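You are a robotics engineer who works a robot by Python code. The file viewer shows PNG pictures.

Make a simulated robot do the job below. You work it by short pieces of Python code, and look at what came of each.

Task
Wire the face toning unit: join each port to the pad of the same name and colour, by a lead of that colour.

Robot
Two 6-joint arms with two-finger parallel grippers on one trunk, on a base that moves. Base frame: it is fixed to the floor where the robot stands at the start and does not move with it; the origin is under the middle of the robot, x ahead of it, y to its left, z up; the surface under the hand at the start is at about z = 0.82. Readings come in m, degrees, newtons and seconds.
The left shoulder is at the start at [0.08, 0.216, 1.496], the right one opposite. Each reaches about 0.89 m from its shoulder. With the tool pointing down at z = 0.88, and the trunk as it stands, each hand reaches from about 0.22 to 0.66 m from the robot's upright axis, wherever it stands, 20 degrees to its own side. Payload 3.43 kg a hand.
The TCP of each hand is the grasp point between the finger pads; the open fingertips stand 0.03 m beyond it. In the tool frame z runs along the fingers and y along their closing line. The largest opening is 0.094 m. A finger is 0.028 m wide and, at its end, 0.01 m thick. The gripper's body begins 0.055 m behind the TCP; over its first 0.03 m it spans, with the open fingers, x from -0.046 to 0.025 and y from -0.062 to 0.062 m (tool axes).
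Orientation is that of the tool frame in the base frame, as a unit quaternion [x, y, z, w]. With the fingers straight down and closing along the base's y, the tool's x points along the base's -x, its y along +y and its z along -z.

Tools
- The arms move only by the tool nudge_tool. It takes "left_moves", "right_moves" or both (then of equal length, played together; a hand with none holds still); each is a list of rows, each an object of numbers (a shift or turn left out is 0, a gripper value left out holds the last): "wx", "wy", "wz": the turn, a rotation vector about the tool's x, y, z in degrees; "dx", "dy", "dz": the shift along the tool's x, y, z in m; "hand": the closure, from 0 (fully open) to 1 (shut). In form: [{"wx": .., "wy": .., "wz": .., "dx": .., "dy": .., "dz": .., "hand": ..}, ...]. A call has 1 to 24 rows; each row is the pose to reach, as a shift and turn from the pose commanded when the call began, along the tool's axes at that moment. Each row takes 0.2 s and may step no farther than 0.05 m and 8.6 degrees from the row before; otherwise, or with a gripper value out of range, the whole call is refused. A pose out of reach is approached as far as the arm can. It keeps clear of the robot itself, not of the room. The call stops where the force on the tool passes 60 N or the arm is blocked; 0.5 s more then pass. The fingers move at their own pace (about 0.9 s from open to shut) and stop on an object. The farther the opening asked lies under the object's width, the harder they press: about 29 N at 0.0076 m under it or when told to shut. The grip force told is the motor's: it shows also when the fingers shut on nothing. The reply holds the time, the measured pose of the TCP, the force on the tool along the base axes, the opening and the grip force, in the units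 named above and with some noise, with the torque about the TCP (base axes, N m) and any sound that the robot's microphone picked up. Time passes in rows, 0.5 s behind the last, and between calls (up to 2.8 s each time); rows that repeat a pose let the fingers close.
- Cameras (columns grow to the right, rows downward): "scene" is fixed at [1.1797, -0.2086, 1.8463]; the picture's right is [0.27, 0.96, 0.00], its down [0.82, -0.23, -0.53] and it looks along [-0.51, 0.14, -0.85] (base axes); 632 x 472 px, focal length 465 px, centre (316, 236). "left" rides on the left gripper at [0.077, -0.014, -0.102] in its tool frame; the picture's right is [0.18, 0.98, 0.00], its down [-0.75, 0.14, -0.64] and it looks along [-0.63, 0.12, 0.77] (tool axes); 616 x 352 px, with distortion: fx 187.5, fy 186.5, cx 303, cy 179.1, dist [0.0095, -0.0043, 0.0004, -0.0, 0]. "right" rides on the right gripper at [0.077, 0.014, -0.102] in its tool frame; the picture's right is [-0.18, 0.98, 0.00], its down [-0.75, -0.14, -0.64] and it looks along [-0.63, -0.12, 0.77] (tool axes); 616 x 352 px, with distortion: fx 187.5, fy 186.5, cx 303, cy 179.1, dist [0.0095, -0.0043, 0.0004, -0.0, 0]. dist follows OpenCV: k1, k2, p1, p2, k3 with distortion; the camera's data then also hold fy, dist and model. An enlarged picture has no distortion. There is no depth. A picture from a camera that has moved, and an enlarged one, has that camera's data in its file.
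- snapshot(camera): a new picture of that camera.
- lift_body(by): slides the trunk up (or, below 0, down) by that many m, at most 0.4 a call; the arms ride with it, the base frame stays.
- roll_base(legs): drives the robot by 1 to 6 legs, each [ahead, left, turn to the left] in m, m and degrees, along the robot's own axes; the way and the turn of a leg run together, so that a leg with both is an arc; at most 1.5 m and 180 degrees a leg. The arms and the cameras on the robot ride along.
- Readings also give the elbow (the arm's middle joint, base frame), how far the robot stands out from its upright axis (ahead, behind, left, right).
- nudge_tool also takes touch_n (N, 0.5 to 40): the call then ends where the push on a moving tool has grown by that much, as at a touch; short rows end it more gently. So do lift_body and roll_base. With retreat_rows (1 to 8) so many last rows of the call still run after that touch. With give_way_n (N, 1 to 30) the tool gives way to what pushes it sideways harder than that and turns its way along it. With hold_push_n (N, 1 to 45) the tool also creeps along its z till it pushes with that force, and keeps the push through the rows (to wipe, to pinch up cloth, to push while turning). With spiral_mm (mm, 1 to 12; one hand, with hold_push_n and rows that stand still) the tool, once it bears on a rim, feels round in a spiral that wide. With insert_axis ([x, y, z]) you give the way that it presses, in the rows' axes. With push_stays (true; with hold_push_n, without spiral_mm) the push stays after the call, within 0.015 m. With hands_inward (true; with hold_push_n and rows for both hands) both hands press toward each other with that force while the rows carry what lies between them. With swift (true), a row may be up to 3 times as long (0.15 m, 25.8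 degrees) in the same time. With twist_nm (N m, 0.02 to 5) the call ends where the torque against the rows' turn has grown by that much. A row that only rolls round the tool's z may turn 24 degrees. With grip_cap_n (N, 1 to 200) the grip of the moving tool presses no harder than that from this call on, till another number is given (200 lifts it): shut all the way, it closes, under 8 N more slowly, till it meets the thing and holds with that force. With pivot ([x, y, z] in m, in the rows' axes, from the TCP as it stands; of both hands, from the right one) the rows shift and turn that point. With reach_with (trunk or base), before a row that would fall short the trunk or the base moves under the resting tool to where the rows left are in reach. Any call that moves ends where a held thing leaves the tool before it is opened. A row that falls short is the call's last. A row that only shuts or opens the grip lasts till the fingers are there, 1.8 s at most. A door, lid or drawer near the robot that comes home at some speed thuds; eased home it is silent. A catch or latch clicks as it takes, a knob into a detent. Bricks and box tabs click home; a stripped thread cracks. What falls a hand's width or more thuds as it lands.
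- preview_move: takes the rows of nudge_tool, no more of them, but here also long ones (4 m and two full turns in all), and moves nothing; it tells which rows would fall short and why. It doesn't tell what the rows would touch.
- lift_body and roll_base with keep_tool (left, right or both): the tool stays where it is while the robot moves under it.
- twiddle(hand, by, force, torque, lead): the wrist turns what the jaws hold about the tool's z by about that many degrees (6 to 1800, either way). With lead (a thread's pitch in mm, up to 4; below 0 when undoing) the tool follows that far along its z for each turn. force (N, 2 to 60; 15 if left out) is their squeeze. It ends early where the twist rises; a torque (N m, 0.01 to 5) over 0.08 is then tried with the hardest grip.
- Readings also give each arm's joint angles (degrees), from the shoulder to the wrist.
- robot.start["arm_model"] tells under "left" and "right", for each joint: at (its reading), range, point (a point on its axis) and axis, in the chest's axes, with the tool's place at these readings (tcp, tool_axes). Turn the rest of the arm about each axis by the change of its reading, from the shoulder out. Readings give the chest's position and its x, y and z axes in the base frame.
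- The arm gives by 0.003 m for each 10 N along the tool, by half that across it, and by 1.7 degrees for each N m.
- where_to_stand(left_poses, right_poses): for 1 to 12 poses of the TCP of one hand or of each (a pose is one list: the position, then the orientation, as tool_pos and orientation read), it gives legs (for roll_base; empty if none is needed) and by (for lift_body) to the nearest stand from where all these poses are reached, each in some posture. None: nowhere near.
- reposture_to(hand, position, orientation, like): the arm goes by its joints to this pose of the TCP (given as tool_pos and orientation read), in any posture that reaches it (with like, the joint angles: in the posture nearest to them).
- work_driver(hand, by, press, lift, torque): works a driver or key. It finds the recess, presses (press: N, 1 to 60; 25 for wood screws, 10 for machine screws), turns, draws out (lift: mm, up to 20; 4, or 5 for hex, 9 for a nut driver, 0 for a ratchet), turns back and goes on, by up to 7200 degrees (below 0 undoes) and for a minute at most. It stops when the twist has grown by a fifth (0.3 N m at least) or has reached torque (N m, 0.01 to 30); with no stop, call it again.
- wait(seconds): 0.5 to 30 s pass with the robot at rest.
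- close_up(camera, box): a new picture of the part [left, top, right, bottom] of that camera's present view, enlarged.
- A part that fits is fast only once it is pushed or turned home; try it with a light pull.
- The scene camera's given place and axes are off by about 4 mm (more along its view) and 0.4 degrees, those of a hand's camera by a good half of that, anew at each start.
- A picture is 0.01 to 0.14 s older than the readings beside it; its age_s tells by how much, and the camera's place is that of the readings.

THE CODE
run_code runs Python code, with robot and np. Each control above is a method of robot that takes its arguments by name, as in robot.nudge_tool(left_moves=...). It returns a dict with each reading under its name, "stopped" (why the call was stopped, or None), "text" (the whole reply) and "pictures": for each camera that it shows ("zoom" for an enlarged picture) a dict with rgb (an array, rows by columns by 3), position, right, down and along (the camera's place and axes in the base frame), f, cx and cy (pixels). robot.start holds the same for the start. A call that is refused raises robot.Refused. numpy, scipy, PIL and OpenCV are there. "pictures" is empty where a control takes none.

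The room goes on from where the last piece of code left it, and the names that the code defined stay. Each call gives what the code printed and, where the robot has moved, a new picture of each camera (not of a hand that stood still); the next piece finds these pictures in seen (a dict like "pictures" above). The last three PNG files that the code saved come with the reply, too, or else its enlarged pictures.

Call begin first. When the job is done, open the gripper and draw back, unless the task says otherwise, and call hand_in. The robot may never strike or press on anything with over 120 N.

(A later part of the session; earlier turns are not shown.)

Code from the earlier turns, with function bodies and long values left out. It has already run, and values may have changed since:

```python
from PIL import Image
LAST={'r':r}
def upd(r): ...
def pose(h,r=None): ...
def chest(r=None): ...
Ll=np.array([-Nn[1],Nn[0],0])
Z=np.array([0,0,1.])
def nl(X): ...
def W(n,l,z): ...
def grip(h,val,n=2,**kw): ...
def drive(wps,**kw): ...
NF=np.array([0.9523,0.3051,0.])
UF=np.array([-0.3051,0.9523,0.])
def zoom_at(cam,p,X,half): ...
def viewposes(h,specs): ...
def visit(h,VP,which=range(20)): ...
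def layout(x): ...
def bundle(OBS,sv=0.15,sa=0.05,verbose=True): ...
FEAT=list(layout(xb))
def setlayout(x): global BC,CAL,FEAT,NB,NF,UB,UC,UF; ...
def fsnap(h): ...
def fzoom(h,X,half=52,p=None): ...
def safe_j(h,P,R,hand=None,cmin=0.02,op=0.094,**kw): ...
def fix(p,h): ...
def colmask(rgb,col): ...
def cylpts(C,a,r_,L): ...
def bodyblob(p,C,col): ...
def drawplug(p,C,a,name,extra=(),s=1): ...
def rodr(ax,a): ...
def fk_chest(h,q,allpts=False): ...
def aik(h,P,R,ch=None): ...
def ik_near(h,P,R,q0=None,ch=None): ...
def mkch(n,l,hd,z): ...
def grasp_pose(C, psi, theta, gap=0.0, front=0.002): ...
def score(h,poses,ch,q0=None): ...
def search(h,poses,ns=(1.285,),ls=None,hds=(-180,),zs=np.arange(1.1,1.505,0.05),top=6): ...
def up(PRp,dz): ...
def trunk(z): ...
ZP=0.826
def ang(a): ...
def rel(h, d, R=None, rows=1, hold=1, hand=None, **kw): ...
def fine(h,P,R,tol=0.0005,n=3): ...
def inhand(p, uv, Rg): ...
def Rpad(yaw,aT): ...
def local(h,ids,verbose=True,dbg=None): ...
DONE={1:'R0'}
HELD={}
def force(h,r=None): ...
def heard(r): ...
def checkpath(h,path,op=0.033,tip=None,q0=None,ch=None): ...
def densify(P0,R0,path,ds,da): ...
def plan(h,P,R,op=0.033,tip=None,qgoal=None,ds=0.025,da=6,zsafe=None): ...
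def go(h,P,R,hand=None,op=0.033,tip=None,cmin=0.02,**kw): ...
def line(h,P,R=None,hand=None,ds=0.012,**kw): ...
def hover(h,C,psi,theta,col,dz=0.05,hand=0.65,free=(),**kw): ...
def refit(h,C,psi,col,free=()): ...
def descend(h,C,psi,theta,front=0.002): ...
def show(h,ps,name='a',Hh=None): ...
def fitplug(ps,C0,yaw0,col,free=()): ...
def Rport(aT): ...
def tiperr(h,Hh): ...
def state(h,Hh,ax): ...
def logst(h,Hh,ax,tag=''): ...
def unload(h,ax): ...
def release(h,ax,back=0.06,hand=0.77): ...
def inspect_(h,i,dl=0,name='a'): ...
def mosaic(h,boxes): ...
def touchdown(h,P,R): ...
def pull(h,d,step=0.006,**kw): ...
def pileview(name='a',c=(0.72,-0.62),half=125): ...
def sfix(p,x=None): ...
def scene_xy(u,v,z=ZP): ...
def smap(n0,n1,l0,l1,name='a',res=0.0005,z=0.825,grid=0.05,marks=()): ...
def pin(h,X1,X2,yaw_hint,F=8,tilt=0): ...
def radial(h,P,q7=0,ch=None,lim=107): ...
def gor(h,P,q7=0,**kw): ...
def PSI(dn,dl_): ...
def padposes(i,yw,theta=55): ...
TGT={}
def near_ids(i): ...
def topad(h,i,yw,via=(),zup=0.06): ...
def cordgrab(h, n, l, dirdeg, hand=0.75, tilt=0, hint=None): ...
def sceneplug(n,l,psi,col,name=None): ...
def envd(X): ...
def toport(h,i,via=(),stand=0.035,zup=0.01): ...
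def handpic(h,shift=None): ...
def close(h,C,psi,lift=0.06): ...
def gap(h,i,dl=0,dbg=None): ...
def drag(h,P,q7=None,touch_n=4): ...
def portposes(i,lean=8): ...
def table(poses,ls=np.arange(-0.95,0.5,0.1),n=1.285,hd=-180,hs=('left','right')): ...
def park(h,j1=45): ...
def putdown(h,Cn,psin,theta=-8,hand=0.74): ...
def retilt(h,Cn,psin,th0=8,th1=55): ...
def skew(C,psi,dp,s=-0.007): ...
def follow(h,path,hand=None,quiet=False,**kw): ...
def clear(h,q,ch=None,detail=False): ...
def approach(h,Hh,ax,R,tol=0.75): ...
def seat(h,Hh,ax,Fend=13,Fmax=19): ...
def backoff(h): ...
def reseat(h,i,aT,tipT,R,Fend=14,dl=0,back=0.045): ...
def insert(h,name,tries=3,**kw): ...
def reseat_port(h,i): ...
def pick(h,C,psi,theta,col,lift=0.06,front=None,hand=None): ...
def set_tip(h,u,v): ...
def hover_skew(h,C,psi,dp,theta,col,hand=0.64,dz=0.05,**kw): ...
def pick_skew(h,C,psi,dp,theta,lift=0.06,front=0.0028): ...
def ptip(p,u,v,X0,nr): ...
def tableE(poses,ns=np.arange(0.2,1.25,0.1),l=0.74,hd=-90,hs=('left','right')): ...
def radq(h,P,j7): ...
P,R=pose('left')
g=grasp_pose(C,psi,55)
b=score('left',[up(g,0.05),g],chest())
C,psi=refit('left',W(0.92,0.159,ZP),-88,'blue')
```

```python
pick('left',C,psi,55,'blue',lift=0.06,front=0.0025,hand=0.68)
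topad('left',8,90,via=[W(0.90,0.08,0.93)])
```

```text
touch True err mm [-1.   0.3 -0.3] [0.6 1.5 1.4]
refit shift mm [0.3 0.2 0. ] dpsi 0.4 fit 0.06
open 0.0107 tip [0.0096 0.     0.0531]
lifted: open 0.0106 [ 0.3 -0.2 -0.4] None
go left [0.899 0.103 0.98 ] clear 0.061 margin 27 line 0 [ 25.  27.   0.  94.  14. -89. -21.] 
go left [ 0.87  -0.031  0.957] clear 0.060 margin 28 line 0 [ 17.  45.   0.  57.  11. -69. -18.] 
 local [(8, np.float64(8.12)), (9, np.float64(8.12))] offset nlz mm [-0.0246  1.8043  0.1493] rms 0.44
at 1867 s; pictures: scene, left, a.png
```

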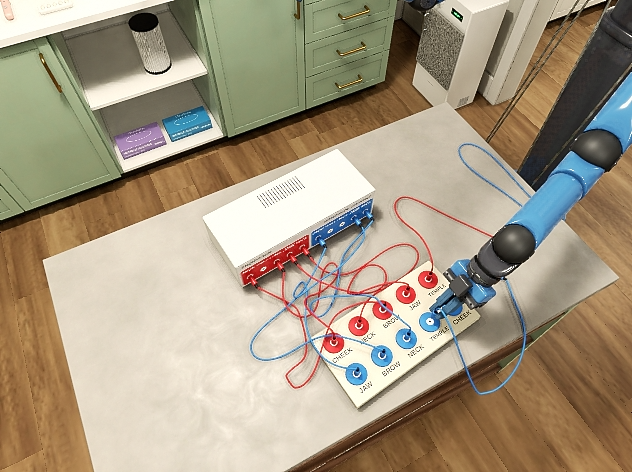

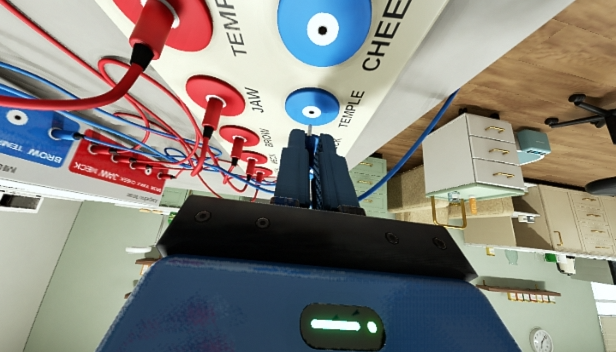

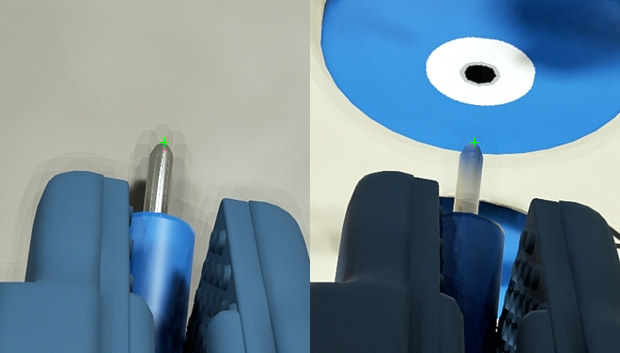

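```python
set_tip('left',162.5,144); ok=insert('left','B4'); print(ok,DONE)
```

```text
tip [0.0096 0.     0.0531] -> [ 0.0094 -0.0002  0.0528]
 start(6) depth -4.8 lat [0.3 1.4 0. ] Fax -0.4 Flat [-0.3  0.1  0. ] open 0.0106  
 first depth 5.9 lat [ 0.2 -2.5  0. ] Fax 4.1 Flat [ 0.8 -2.3  0. ] open 0.0106  
  9.5/4N 9.9/7N 11.1/9N 11.2/10N 13.3/9N*SNAP 14.1/11N 14.2/12N 14.3/14N | lat [ 0.8 -2.   0. ] Flat 1.3
 unloaded [ 1.73 -2.31  2.44]
 released None [-0.9 -0.1 -0.3]
gap (-0.32, 57)
True {1: 'R0', 14: 'R0', 2: 'R3', 10: 'R3', 19: 'B2', 7: 'B2', 15: 'B3', 6: 'B3', 0: 'R2', 12: 'R2', 5: 'B1', 18: 'B1', 3: 'R1', 13: 'R1', 4: 'R4', 8: 'B4'}
at 1892 s; pictures: scene, left, a.png
```

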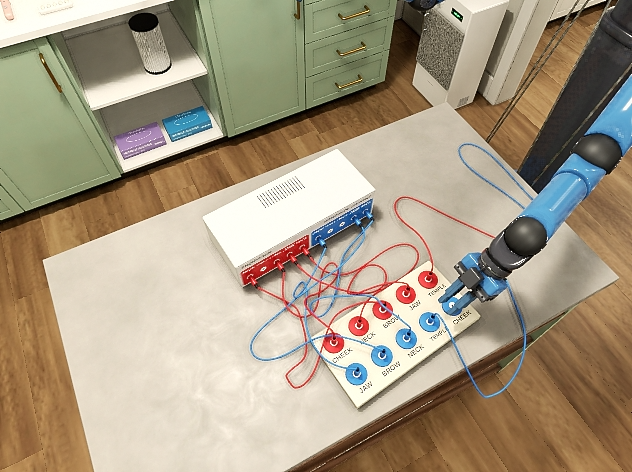

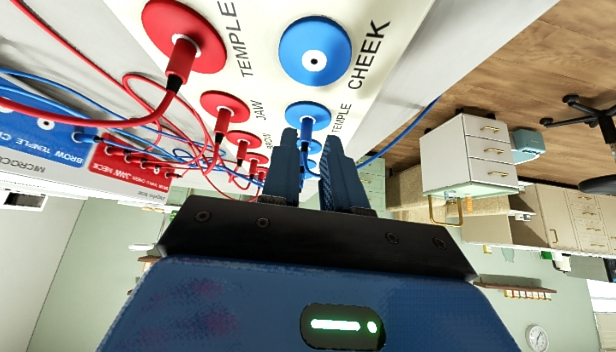

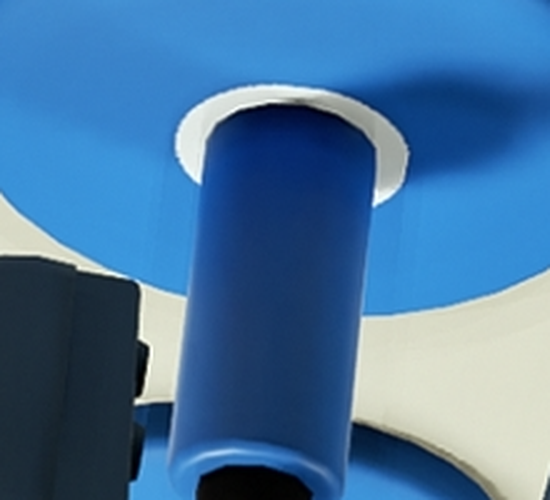

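```python
P,R=pose('left'); rel('left',-R[:,2]*0.02+Z*0.07,rows=4,touch_n=5)
trunk(1.42); gor('left',W(0.55,0.2,1.2),0)
ps=smap(0.42,1.12,-0.15,0.47,'a',res=0.0007)
```

```text
!! off target by 0.0041 m 0.4 deg
go left [0.55  0.198 1.204] clear 0.103 margin 9 line 0 [ -17.   20.    0.  131.   -0. -107.    0.]
at 1902 s; pictures: scene, right, left, a.png
```

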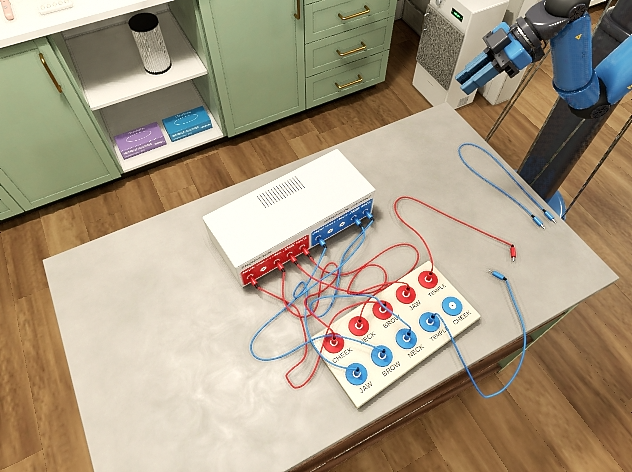

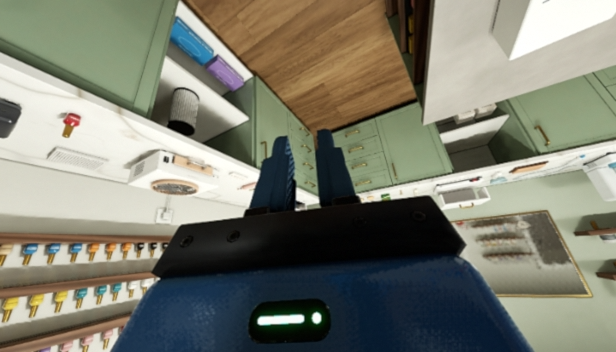

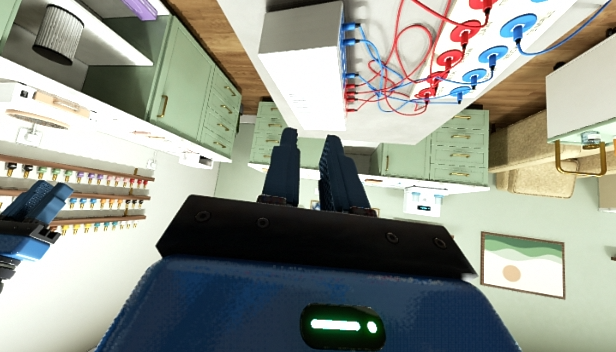

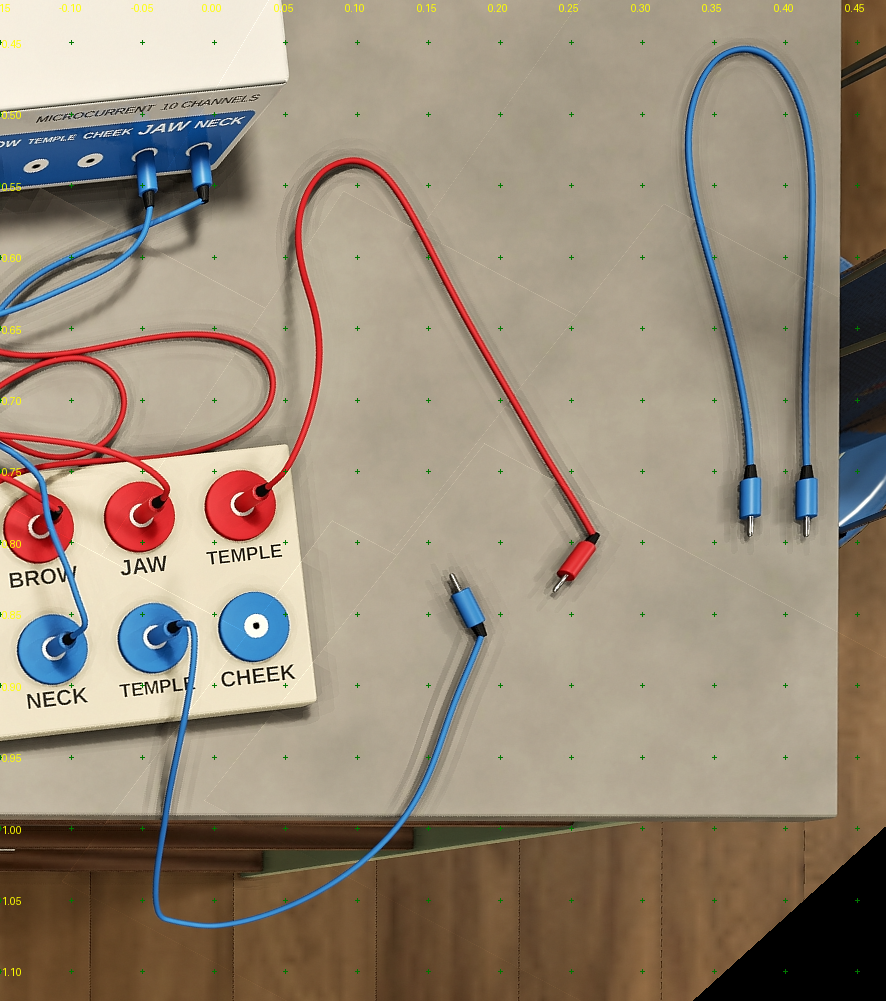

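```python
C,psi=sceneplug(0.845,0.176,PSI(-0.89,-0.45),'blue','b'); CB,psiB=C.copy(),psi
CR,psiR=sceneplug(0.813,0.255,PSI(0.8,-0.6),'red','c')
trunk(1.48); park('left',j1=20)
drive([(0.52,0.86,-90),(1.0,0.86,-90),(1.29,0.74,-135),(1.42,0.46,-180),(1.35,0.32,-180)])
g=grasp_pose(C,psi,-4); search('left',[up(g,0.06),g],ns=(1.34,),ls=(0.2,0.25,0.3),zs=(1.4,1.44,1.48),top=9)
table(portposes(16,4),ls=np.arange(-0.1,0.35,0.05),hs=('left',))
```

```text
scene plug [0.846 0.177 0.826] psi -140 fit 0.16
scene plug [0.812 0.253 0.826] psi -23 fit 0.29
go left [0.918 0.052 1.345] clear 0.125 margin 5 joint 0 [  20.   55.    0.   85.    1. -110.   -0.] 
stop None base [   1.348    0.32  -180.309] [1.2409, 0.6136, -167.4] [1.2413, 0.6154, 1.4797]
left sc 2.00 base 1.34 0.20 -180 z 1.44 margin 18 clear 0.069 [-27.  14.   0.  85.  -3. -97.  53.]
left sc 2.00 base 1.34 0.20 -180 z 1.48 margin 25 clear 0.069 [-27.  14.   0.  78.  -3. -90.  54.]
left sc 2.00 base 1.34 0.25 -180 z 1.44 margin 17 clear 0.072 [-21.  11.   0.  90.  -3. -98.  47.]
left sc 2.00 base 1.34 0.25 -180 z 1.48 margin 24 clear 0.072 [-21.  11.   0.  83.  -3. -91.  47.]
left sc 2.00 base 1.34 0.30 -180 z 1.44 margin 16 clear 0.076 [-14.   9.   0.  93.  -3. -99.  41.]
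left sc 2.00 base 1.34 0.30 -180 z 1.48 margin 24 clear 0.076 [-14.   9.   0.  86.  -3. -91.  41.]
left sc 1.72 base 1.34 0.20 -180 z 1.40 margin 11 clear 0.069 [ -27.   15.    0.   91.   -3. -104.   53.]
left sc 1.66 base 1.34 0.25 -180 z 1.40 margin 10 clear 0.072 [ -21.   12.    0.   96.   -3. -105.   47.]
left sc 1.63 base 1.34 0.30 -180 z 1.40 margin 9 clear 0.076 [ -14.   10.    0.   99.   -3. -106.   40.]
left  -0.10:1.5(z1.30-1.30) -0.05:1.7(z1.30-1.30) 0.00:1.7(z1.30-1.35) 0.05:1.9(z1.35-1.35) 0.10:1.9(z1.35-1.35) 0.15:1.8(z1.35-1.35) 0.20:1.6(z1.30-1.30) 0.25:1.7(z1.30-1.30) 0.30:1.4(z1.25-1.25)
at 1916 s; pictures: scene, right, left, b.png, c.png
```

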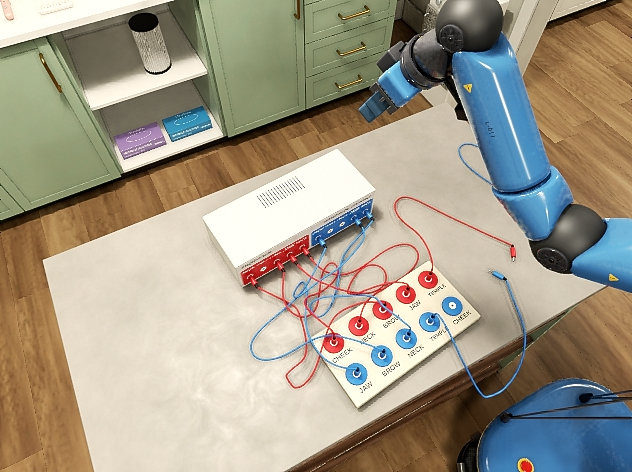

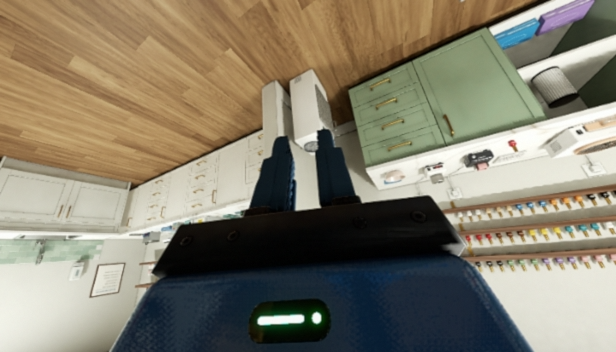

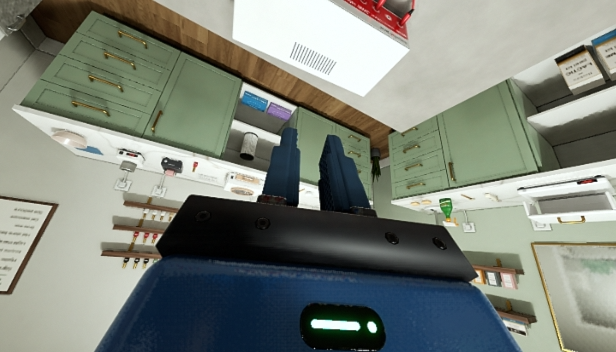

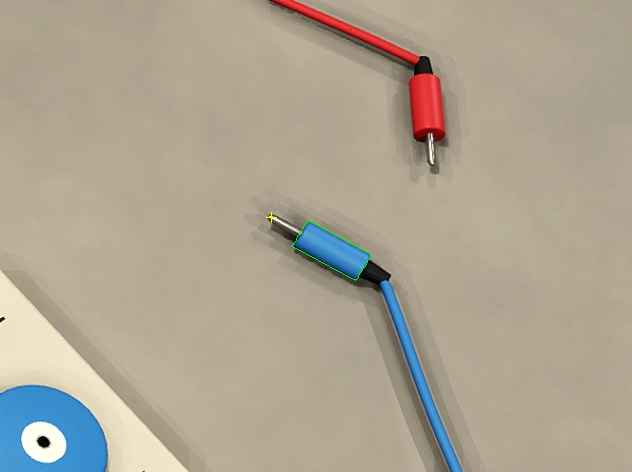

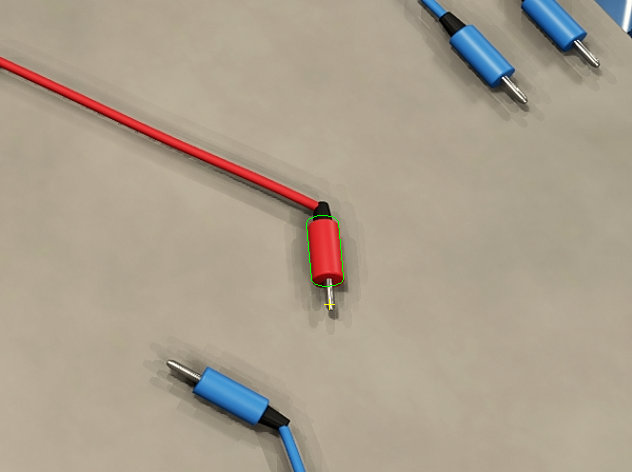

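```python
drive([(1.34,0.27,-180)]); trunk(1.46)
C,psi=hover('left',CB,psiB,-4,'blue',hand=0.62)
assert np.linalg.norm(C-CB)<0.006
pick('left',C,psi,-4,'blue',lift=0.06,front=0.003)
```

```text
stop None base [   1.337    0.261 -180.014] [1.2437, 0.5623, -166.9] [1.2437, 0.5546, 1.4799]
go left [0.851 0.178 0.9  ] clear 0.050 margin 5 joint 0 [-18.   9.   0.  87.  -3. -93.  45.] 
plug [0.846  0.1779 0.826 ] psi -139.9 fit 0.06
touch True err mm [-2.4  0.3  0.5] [ 0.4 -0.1  1.1]
refit shift mm [-1.1  0.7  0. ] dpsi 0.2 fit 0.10
open 0.0106 tip [-0.0299  0.      0.0271]
lifted: open 0.0106 [ 0.   0.5 -0.3] None
at 1936 s; pictures: scene, right, left, a.png
```

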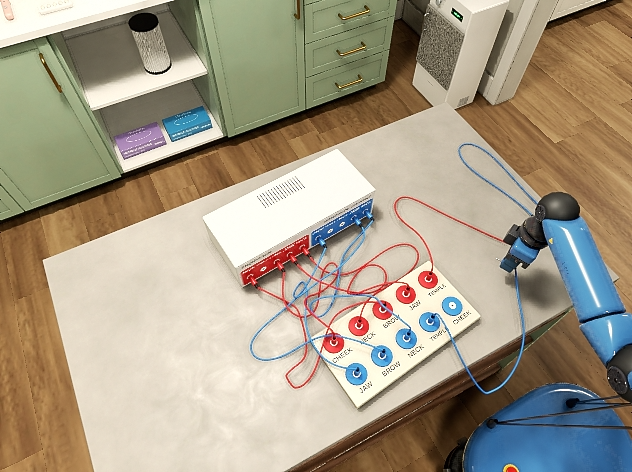

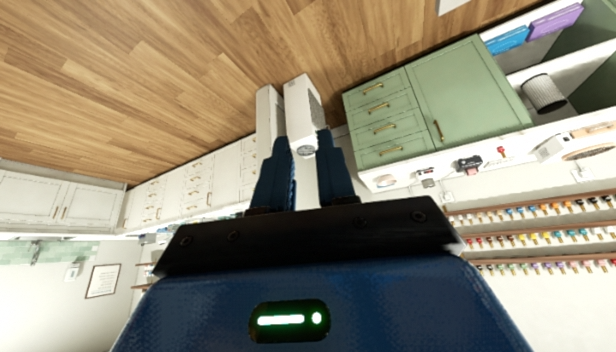

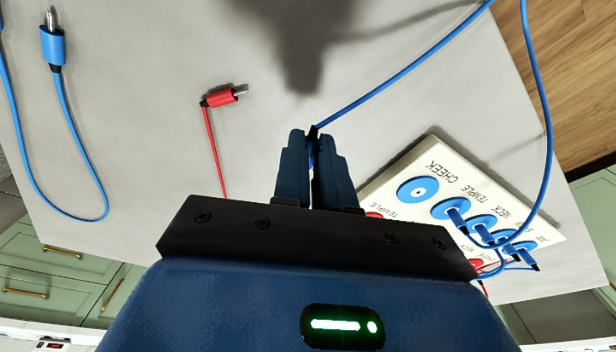

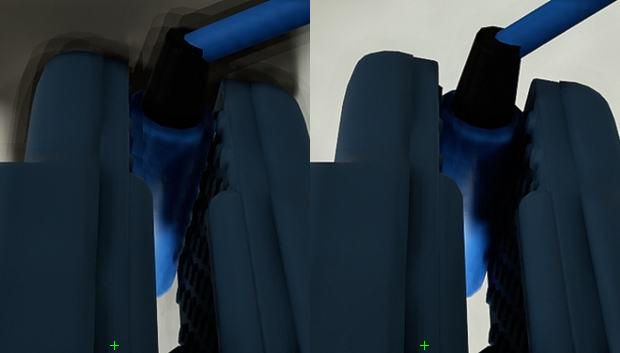

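```python
h='left'; H_=HELD[h]
gor(h,W(0.74,0.06,1.17),0,op=0.012,tip=H_['tip'])
drive([(1.283,0.09,-180)]); print(force(h),nl(pose(h)[0]))
gor(h,W(0.66,-0.33,1.15),0,op=0.012,tip=H_['tip']); print(force(h))
```

```text
go left [0.739 0.06  1.17 ] clear 0.074 margin 10 line 0 [  -1.   22.    0.  116.   -0. -105.    0.] 
stop None base [   1.281    0.086 -180.132] [1.2297, 0.3721, -166.9] [1.2287, 0.3719, 1.4596]
[-0.7 -0.5  0.3] [ 0.6815 -0.1205  1.1691]
go left [ 0.662 -0.328  1.149] clear 0.154 margin 8 line 0 [  20.   32.    0.   96.   -0. -106.    0.] 
[0.5 0.  0.2]
at 1944 s; pictures: scene, right, left
```

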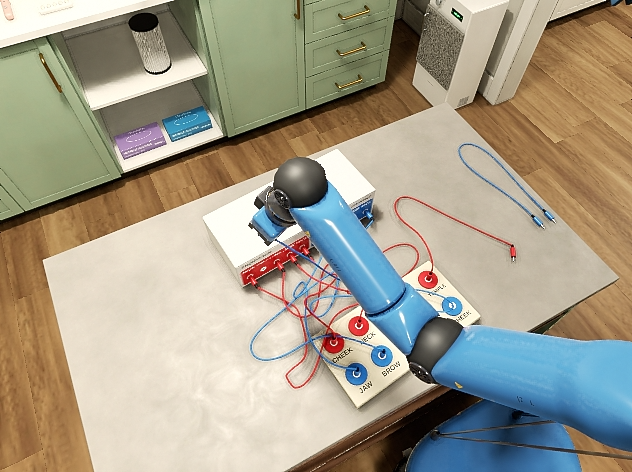

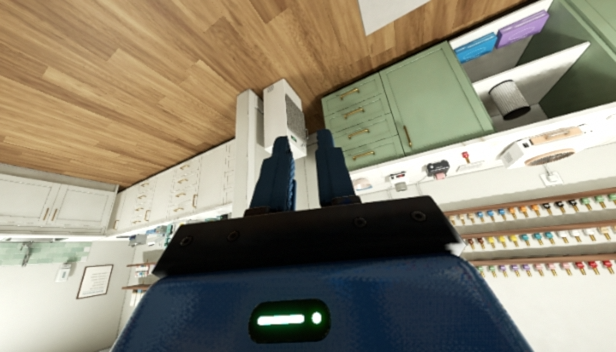

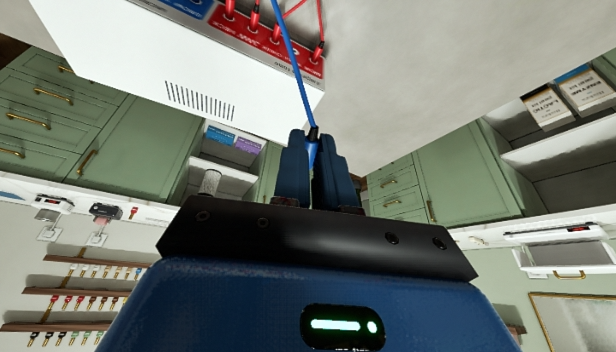

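```python
trunk(1.345); print(nl(pose(h)[0]), score(h,portposes(16,4),chest())[:3])
toport(h,16,via=[W(0.62,-0.27,0.93),FEAT[16]+NF*0.03+Z*0.06],stand=0.016,zup=0.008)
```

```text
[ 0.6619 -0.3264  1.0337] (np.float64(1.9429979222388032), 15.092286715441034, np.float64(0.03300492727835812))
go left [ 0.65  -0.266  0.957] clear 0.050 margin 7 line 0 [  15.   36.    0.   76.    1. -108.   -8.] 
go left [ 0.621 -0.13   0.944] clear 0.030 margin 7 line 0 [   0.   38.    0.   70.   -0. -104.    5.] 
go left [ 0.602 -0.134  0.893] clear 0.016 margin 14 line 0 [  1.  40.   0.  57.  -1. -93.   6.] 
 local [(11, np.float64(8.09))] offset nlz mm [-1.528   0.0191 -0.1643] rms 0.44
at 1953 s; pictures: scene, right, left, a.png
```

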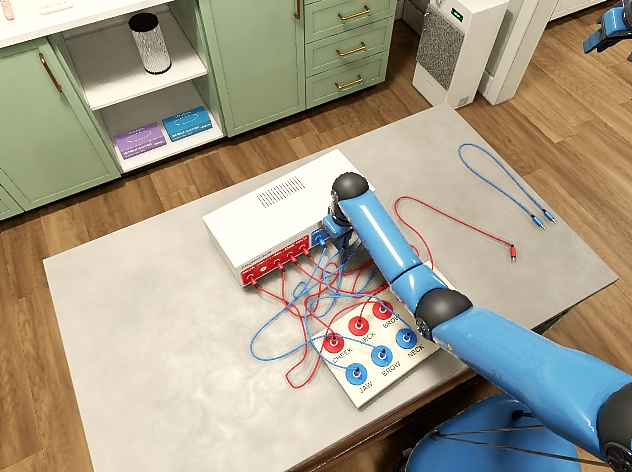

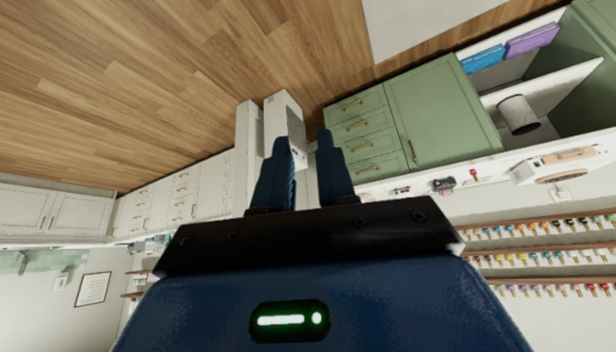

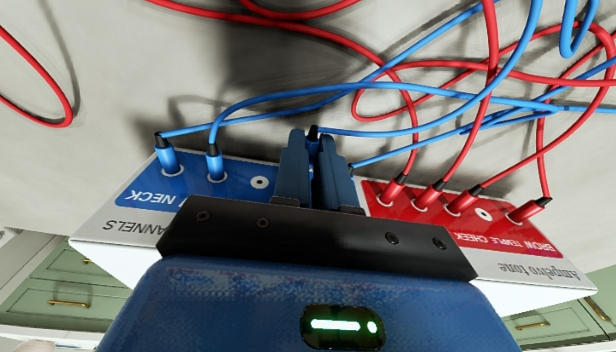

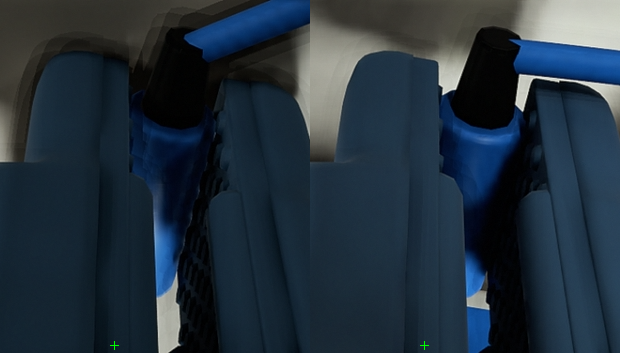

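```python
dbg=[]; d2,ob=local(h,[17,11],dbg=dbg)
if d2 is not None and len(ob)==2:
    i,Hh,ax,R,d1=TGT[h]; TGT[h]=(i,FEAT[i]+d2,ax,R,d2)
    ok=insert('left','B4'); print(ok,DONE)
else:
    Image.fromarray(fzoom(h,FEAT[17],52)['rgb']).save('a.png')
```

```text
local [(17, np.float64(8.12)), (11, np.float64(8.04))] offset nlz mm [-0.7858  0.475  -0.5046] rms 1.73
 start(2) depth -3.7 lat [ 0.  -0.3  0.6] Fax -0.3 Flat [-0.   0.2 -0.4] open 0.0106  
 first depth 2.5 lat [-0.   0.1 -1. ] Fax 0.2 Flat [-0.1  0.6  1.4] open 0.0106 STOP 
  2.9/2N 6.9/4N 8.1/4N 8.3/9N 10.3/10N 13.2/8N*SNAP 13.4/9N 13.4/11N 13.3/14N | lat [ 0.  -0.2 -0.5] Flat 1.4
 unloaded [ 1.4   0.4  -1.99]
 released None [ 1.  -1.3  0.6]
gap (-0.29, 59)
True {1: 'R0', 14: 'R0', 2: 'R3', 10: 'R3', 19: 'B2', 7: 'B2', 15: 'B3', 6: 'B3', 0: 'R2', 12: 'R2', 5: 'B1', 18: 'B1', 3: 'R1', 13: 'R1', 4: 'R4', 8: 'B4', 16: 'B4'}
at 1972 s; pictures: scene, left, a.png
```

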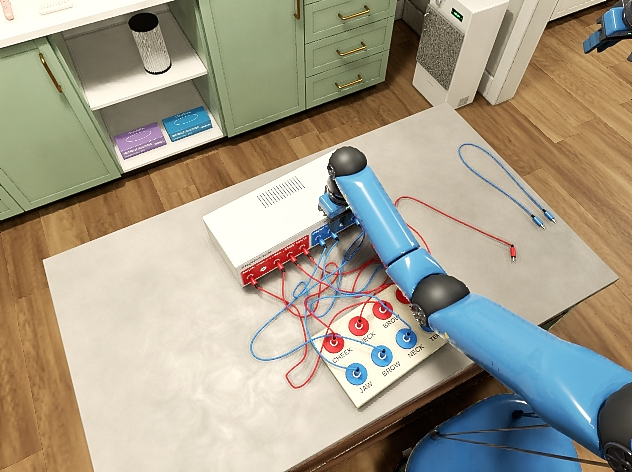

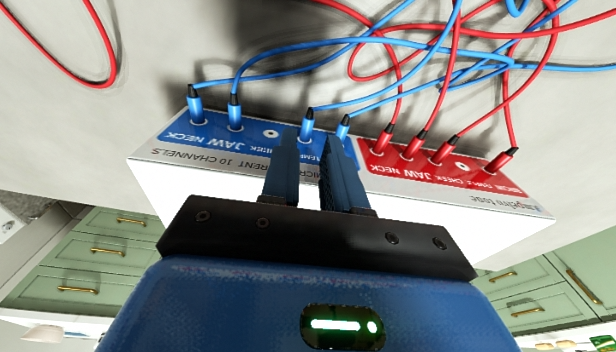

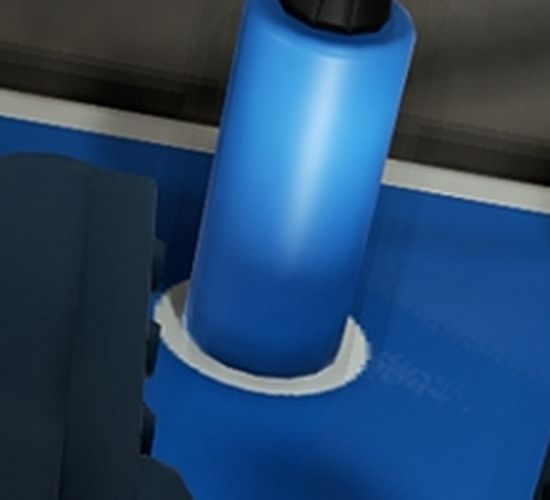

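```python
trunk(1.47); gor('left',W(0.72,0.0,1.12),0)
drive([(1.30,0.40,-180)])
CR,psiR=sceneplug(0.813,0.255,PSI(0.8,-0.6),'red','c')
g=grasp_pose(CR,psiR,-4); search('left',[up(g,0.06),g],ns=(1.30,),ls=(0.25,0.3,0.35,0.4,0.45,0.5),zs=(1.44,1.47,1.5),top=18)
table(portposes(11,4),ls=np.arange(-0.4,0.2,0.05),hs=('left',))
```

```text
go left [ 0.722 -0.     1.12 ] clear 0.104 margin 9 line 0 [ -15.   17.    0.  112.    0. -105.    0.] 
stop None base [   1.299    0.406 -179.932] [1.1754, 0.6855, -166.7] [1.1743, 0.6875, 1.4695]
scene plug [0.812 0.253 0.826] psi -24 fit 0.27
left sc 2.00 base 1.30 0.40 -180 z 1.47 margin 16 clear 0.092 [-11.  12.   0.  83.  -2. -99. 154.]
left sc 2.00 base 1.30 0.40 -180 z 1.50 margin 18 clear 0.093 [-11.  12.   0.  77.  -2. -93. 154.]
left sc 2.00 base 1.30 0.45 -180 z 1.47 margin 16 clear 0.098 [ -4.  11.   0.  85.  -2. -99. 147.]
left sc 2.00 base 1.30 0.45 -180 z 1.50 margin 22 clear 0.100 [ -4.  11.   0.  79.  -2. -93. 147.]
left sc 2.00 base 1.30 0.50 -180 z 1.47 margin 16 clear 0.104 [  3.  11.   0.  85.  -3. -99. 140.]
left sc 2.00 base 1.30 0.50 -180 z 1.50 margin 22 clear 0.104 [  3.  11.   0.  79.  -3. -93. 141.]
left sc 1.76 base 1.30 0.35 -180 z 1.44 margin 11 clear 0.087 [ -17.   14.    0.   86.   -1. -104.  160.]
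left sc 1.76 base 1.30 0.35 -180 z 1.47 margin 11 clear 0.087 [-17.  14.   0.  80.  -1. -98. 160.]
left sc 1.75 base 1.30 0.35 -180 z 1.50 margin 11 clear 0.089 [-17.  15.   0.  74.  -1. -93. 160.]
left sc 1.74 base 1.30 0.50 -180 z 1.44 margin 11 clear 0.104 [   3.   11.    0.   90.   -3. -104.  140.]
left sc 1.73 base 1.30 0.40 -180 z 1.44 margin 11 clear 0.092 [ -11.   12.    0.   88.   -2. -104.  154.]
left sc 1.72 base 1.30 0.45 -180 z 1.44 margin 11 clear 0.099 [  -4.   11.    0.   90.   -2. -104.  147.]
left sc 1.37 base 1.30 0.30 -180 z 1.44 margin 6 clear 0.084 [ -23.   17.    0.   82.   -1. -102.  166.]
left sc 1.36 base 1.30 0.30 -180 z 1.47 margin 5 clear 0.084 [-23.  17.   0.  76.  -1. -97. 166.]
left sc 1.36 base 1.30 0.30 -180 z 1.50 margin 5 clear 0.086 [-23.  18.   0.  70.  -1. -91. 166.]
left sc -9.00 base 1.30 0.25 -180 z 1.44 margin 0 clear 0.082 [ -28.   21.    0.   76.   -1. -101.  172.]
left sc -9.00 base 1.30 0.25 -180 z 1.47 margin 0 clear 0.083 [-28.  21.   0.  70.  -1. -95. 172.]
left  -0.35:1.6(z1.30-1.30) -0.30:1.6(z1.30-1.35) -0.25:1.9(z1.35-1.35) -0.20:1.9(z1.35-1.35) -0.15:1.8(z1.35-1.40) -0.10:1.8(z1.35-1.40) -0.05:1.9(z1.35-1.35) -0.00:1.9(z1.35-1.35) 0.05:1.9(z1.35-1.35) 0.10:1.7(z1.30-1.30) 0.15:1.4(z1.25-1.25)
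at 1980 s; pictures: scene, right, left, c.png
```

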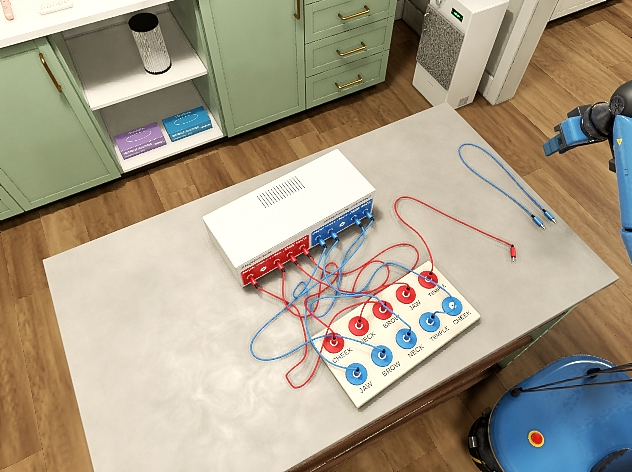

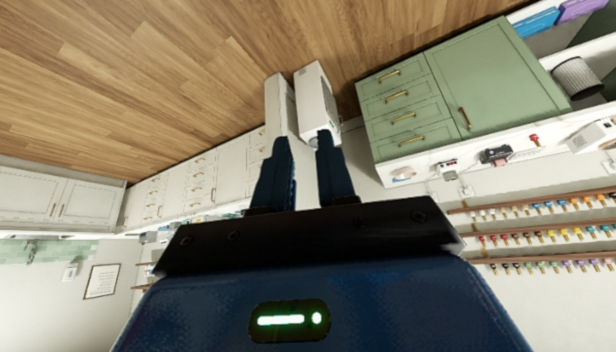

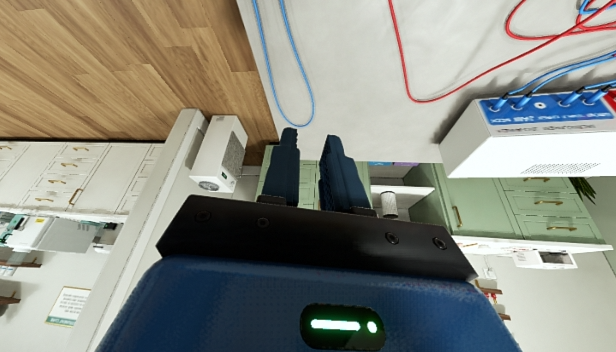

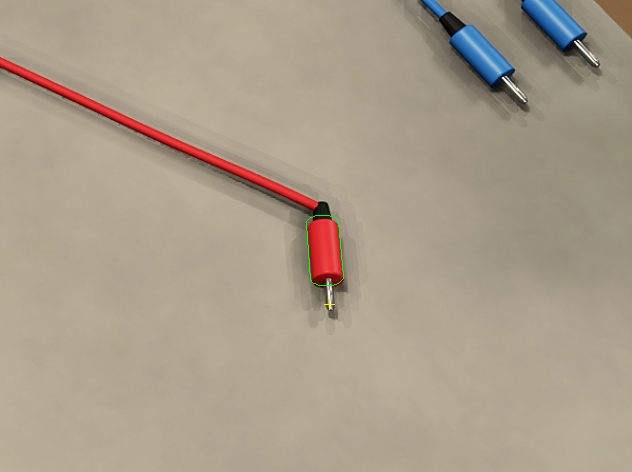

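```python
drive([(1.30,0.44,-180)]); trunk(1.49)
b=score('left',[up(g,0.05),g],chest()); print(b[:3],np.round(b[3][0]))
C,psi=hover('left',CR,psiR,-4,'red',hand=0.68,qgoal=b[3][0])
assert np.linalg.norm(C-CR)<0.006
pick('left',C,psi,-4,'red',lift=0.06,front=0.003)
```

```text
stop None base [   1.299    0.441 -180.027] [1.1699, 0.7198, -167.0] [1.1665, 0.7224, 1.4683]
(2, 21.978643401829217, np.float64(0.09706685816743021)) [ -6.  11.   0.  78.  -2. -93. 149.]
go left [0.809 0.258 0.901] clear 0.050 margin 10 line 0 [ -6.  11.   0.  79.  -2. -93. 149.] 
plug [0.8142 0.2542 0.826 ] psi -23.8 fit 0.06
touch True err mm [-0.5 -0.2  0.8] [ 1.  -0.1  2. ]
refit shift mm [ 0.9 -1.1  0. ] dpsi 0.3 fit 0.06
open 0.0109 tip [-0.0333  0.      0.0272]
lifted: open 0.0109 [ 0.3  0.1 -0.1] None
at 2000 s; pictures: scene, right, left, a.png
```

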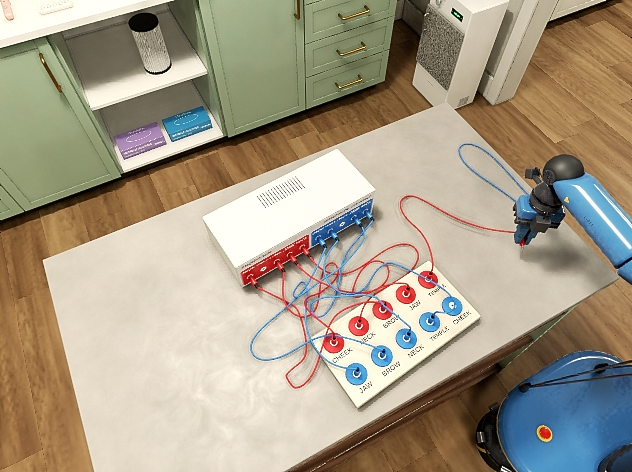

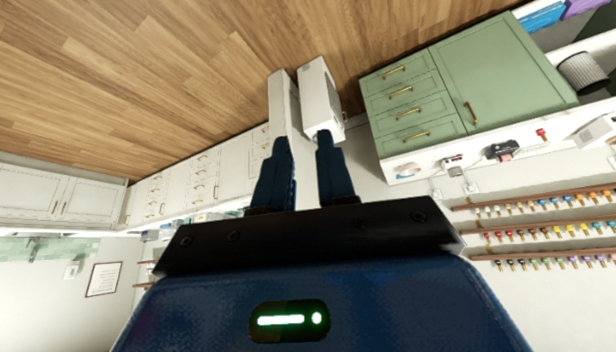

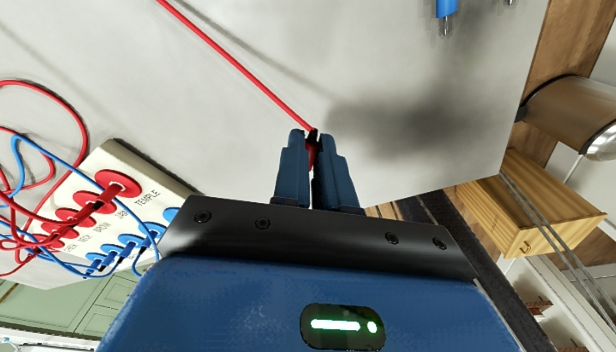

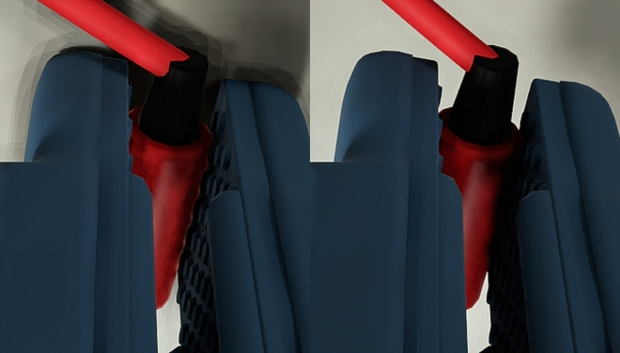

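```python
h='left'; H_=HELD[h]
gor(h,W(0.68,0.20,1.15),0,op=0.012,tip=H_['tip'])
drive([(1.32,0.2,-180),(1.283,-0.10,-180)]); print(force(h),nl(pose(h)[0]))
trunk(1.355); print(nl(pose(h)[0]), score(h,portposes(11,4),chest())[:3])
R=Rport(H_['a']); uf=UF*np.sign(UF@Ll)
go(h,FEAT[11]+NF*0.02+Z*0.035+uf*0.04-R@H_['tip'],R,op=0.012,tip=H_['tip'],ds=0.02,da=5,cmin=0.008); upd(robot.wait(seconds=0.5))
d2,ob=local(h,[11,17]); show(h,[H_['pic'],handpic(h)])
```

```text
go left [0.68  0.201 1.149] clear 0.071 margin 8 line 0 [   2.   26.    0.  100.    0. -107.    0.] 
stop None base [   1.285   -0.105 -179.809] [1.2747, 0.1872, -166.7] [1.2756, 0.1866, 1.4899]
[0.4 0.3 0.2] [ 0.665  -0.3408  1.1492]
[ 0.6657 -0.3395  1.0146] (np.float64(1.8847141687482862), 14.119167244759979, np.float64(0.03302027233508341))
go left [ 0.626 -0.283  0.922] clear 0.020 margin 9 line 0 [ -4.  37.   0.  66.  -0. -99.   9.] 
 local [(17, np.float64(8.11))] offset nlz mm [ 0.0545  0.152  -0.1221] rms 0.07
at 2014 s; pictures: scene, right, left, a.png
```

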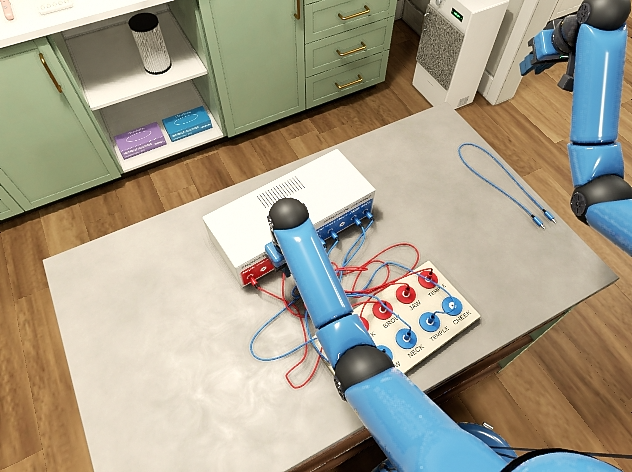

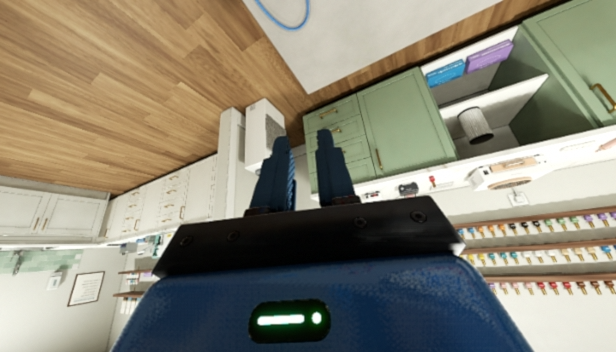

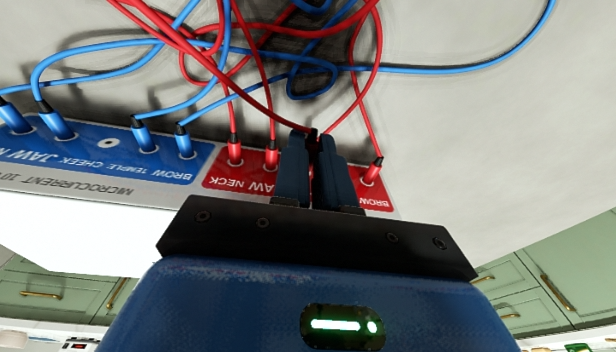

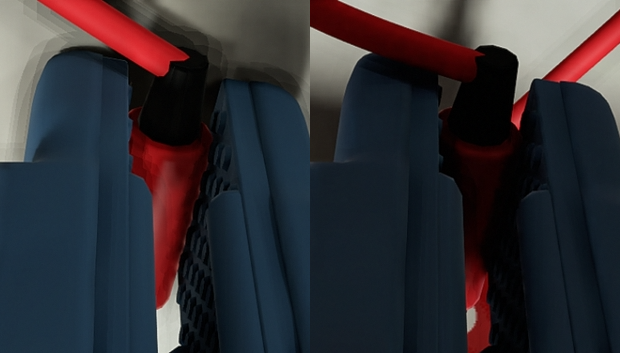

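```python
line(h,FEAT[11]+NF*0.016+Z*0.032-uf*0.042-R@H_['tip'],R,ds=0.015); upd(robot.wait(seconds=0.5))
d2,ob=local(h,[11,17]); d3,_=local(h,[11]); Image.fromarray(fzoom(h,FEAT[11],52)['rgb']).save('a.png')
```

```text
local [(11, np.float64(8.09))] offset nlz mm [-0.9099 -0.6307 -0.2153] rms 0.34
 local [(11, np.float64(8.09))] offset nlz mm [-0.9094 -0.6316 -0.2156] rms 0.34
at 2016 s; pictures: scene, left, a.png
```

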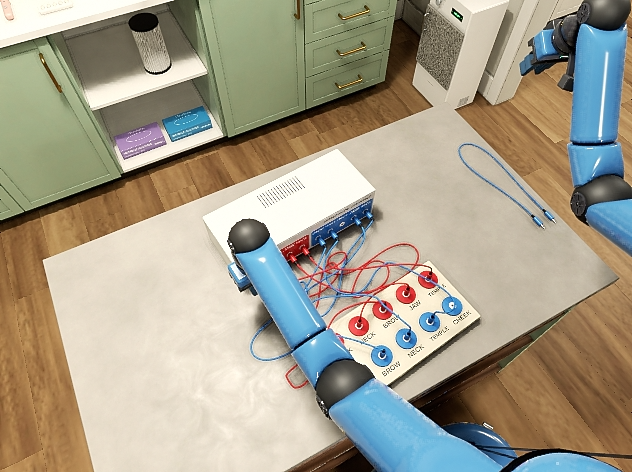

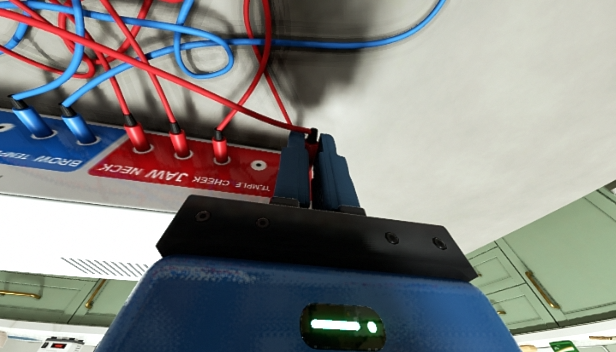

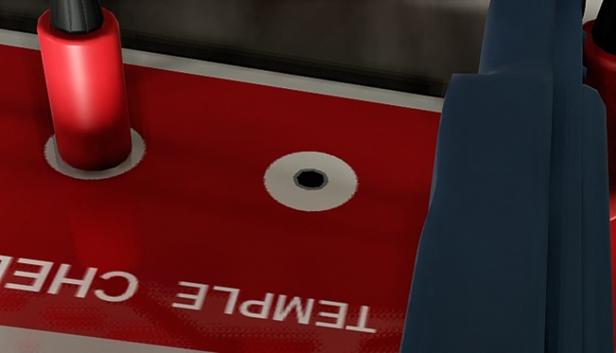

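```python
Hh=FEAT[11]+d2; TGT[h]=(11,Hh,-NF,R,d2)
line(h,Hh+NF*0.011+Z*0.03-R@H_['tip'],R,ds=0.015); r=line(h,Hh+NF*0.008-R@H_['tip'],R,touch_n=4,ds=0.008); print(force(h),LAST['r']['stopped'])
show(h,[H_['pic'],handpic(h)],'b')
assert not LAST['r']['stopped']
ok=insert('left','R4'); print(ok,DONE)
```

```text
[ 1.2  0.1 -0.2] None
 start(3) depth -3.3 lat [ 0.  -0.2  0.7] Fax 0.1 Flat [-0.   0.2 -0.2] open 0.0109  
 first depth 5.0 lat [-0.   0.2 -0.4] Fax 1.6 Flat [-0.2  1.5 -1.1] open 0.0109  
  8.2/3N 9.2/6N 10.1/9N 14.0/8N*SNAP 14.7/8N 15.0/10N 15.0/15N | lat [-0.1  1.1 -0.3] Flat 2.7
 unloaded [ 2.13  0.74 -0.92]
 released None [-0.2 -0.1  0. ]
gap (-0.29, 59)
True {1: 'R0', 14: 'R0', 2: 'R3', 10: 'R3', 19: 'B2', 7: 'B2', 15: 'B3', 6: 'B3', 0: 'R2', 12: 'R2', 5: 'B1', 18: 'B1', 3: 'R1', 13: 'R1', 4: 'R4', 8: 'B4', 16: 'B4', 11: 'R4'}
at 2039 s; pictures: scene, left, b.png, a.png
```

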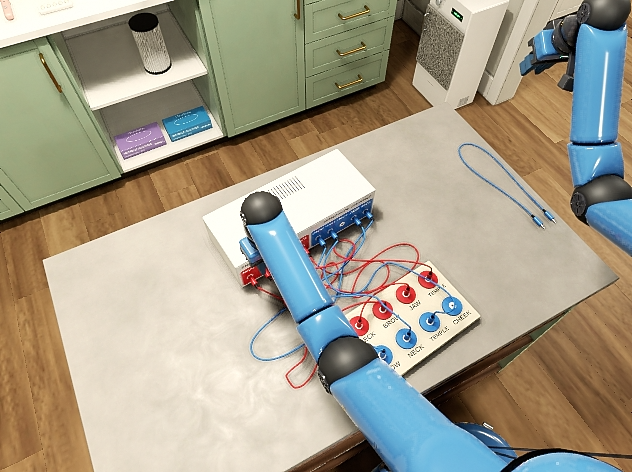

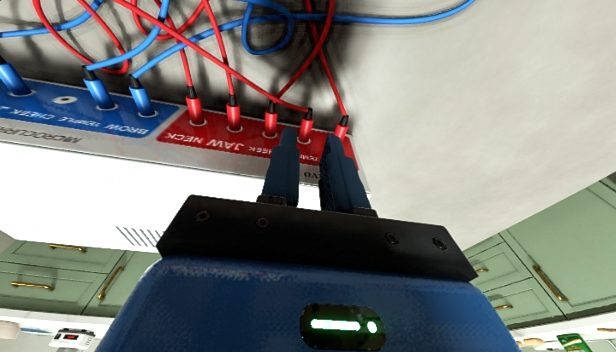

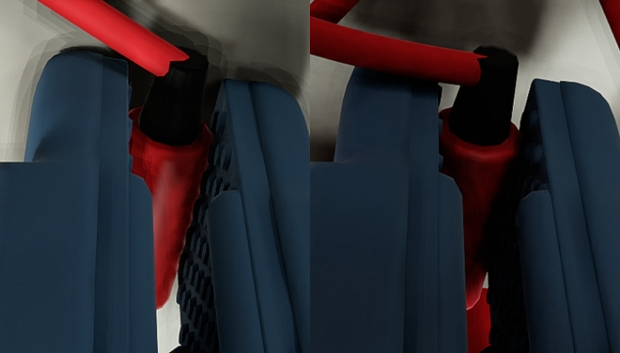

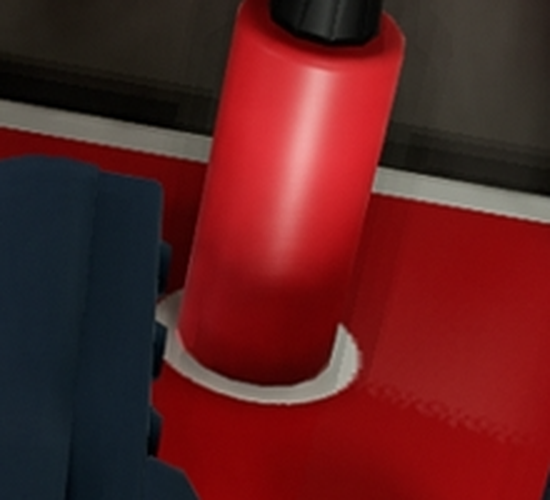

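```python
trunk(1.47); park('left',j1=20)
drive([(1.35,0.05,-180),(1.42,0.44,-180),(1.283,0.735,-135),(1.0,0.86,-90),(0.50,0.86,-90)])
ps=smap(0.42,0.98,-0.25,0.46,'a',res=0.0006)
C,psi=sceneplug(0.768,0.375,PSI(1,0),'blue','b')
g=grasp_pose(C,psi,55); tableE([up(g,0.05),g],ns=np.arange(0.2,0.6,0.05),hs=('left',),l=0.76); tableE(padposes(9,90),ns=np.arange(0.2,0.6,0.05),hs=('left',),l=0.76)
```

```text
go left [ 0.592 -0.542  1.337] clear 0.129 margin 4 line 0 [  20.   56.    0.   85.   -0. -110.    0.] 
stop None base [  0.488   0.862 -90.167] [0.2779, 0.9516, -77.3] [0.282, 0.9501, 1.4692]
scene plug [0.769 0.374 0.826] psi 12 fit 0.20
  left  0.20:2.0(z1.20-1.50) 0.25:2.0(z1.20-1.50) 0.30:2.0(z1.25-1.50) 0.35:2.0(z1.30-1.50) 0.40:2.0(z1.35-1.50) 0.45:2.0(z1.45-1.50) 0.50:2.0(z1.50-1.50) 0.55:1.7(z1.50-1.50)
  left  0.25:2.0(z1.15-1.15) 0.30:2.0(z1.15-1.25) 0.35:2.0(z1.15-1.35) 0.40:2.0(z1.15-1.35) 0.45:2.0(z1.20-1.40) 0.50:2.0(z1.20-1.40) 0.55:2.0(z1.20-1.45)
at 2054 s; pictures: scene, right, left, a.png, b.png
```

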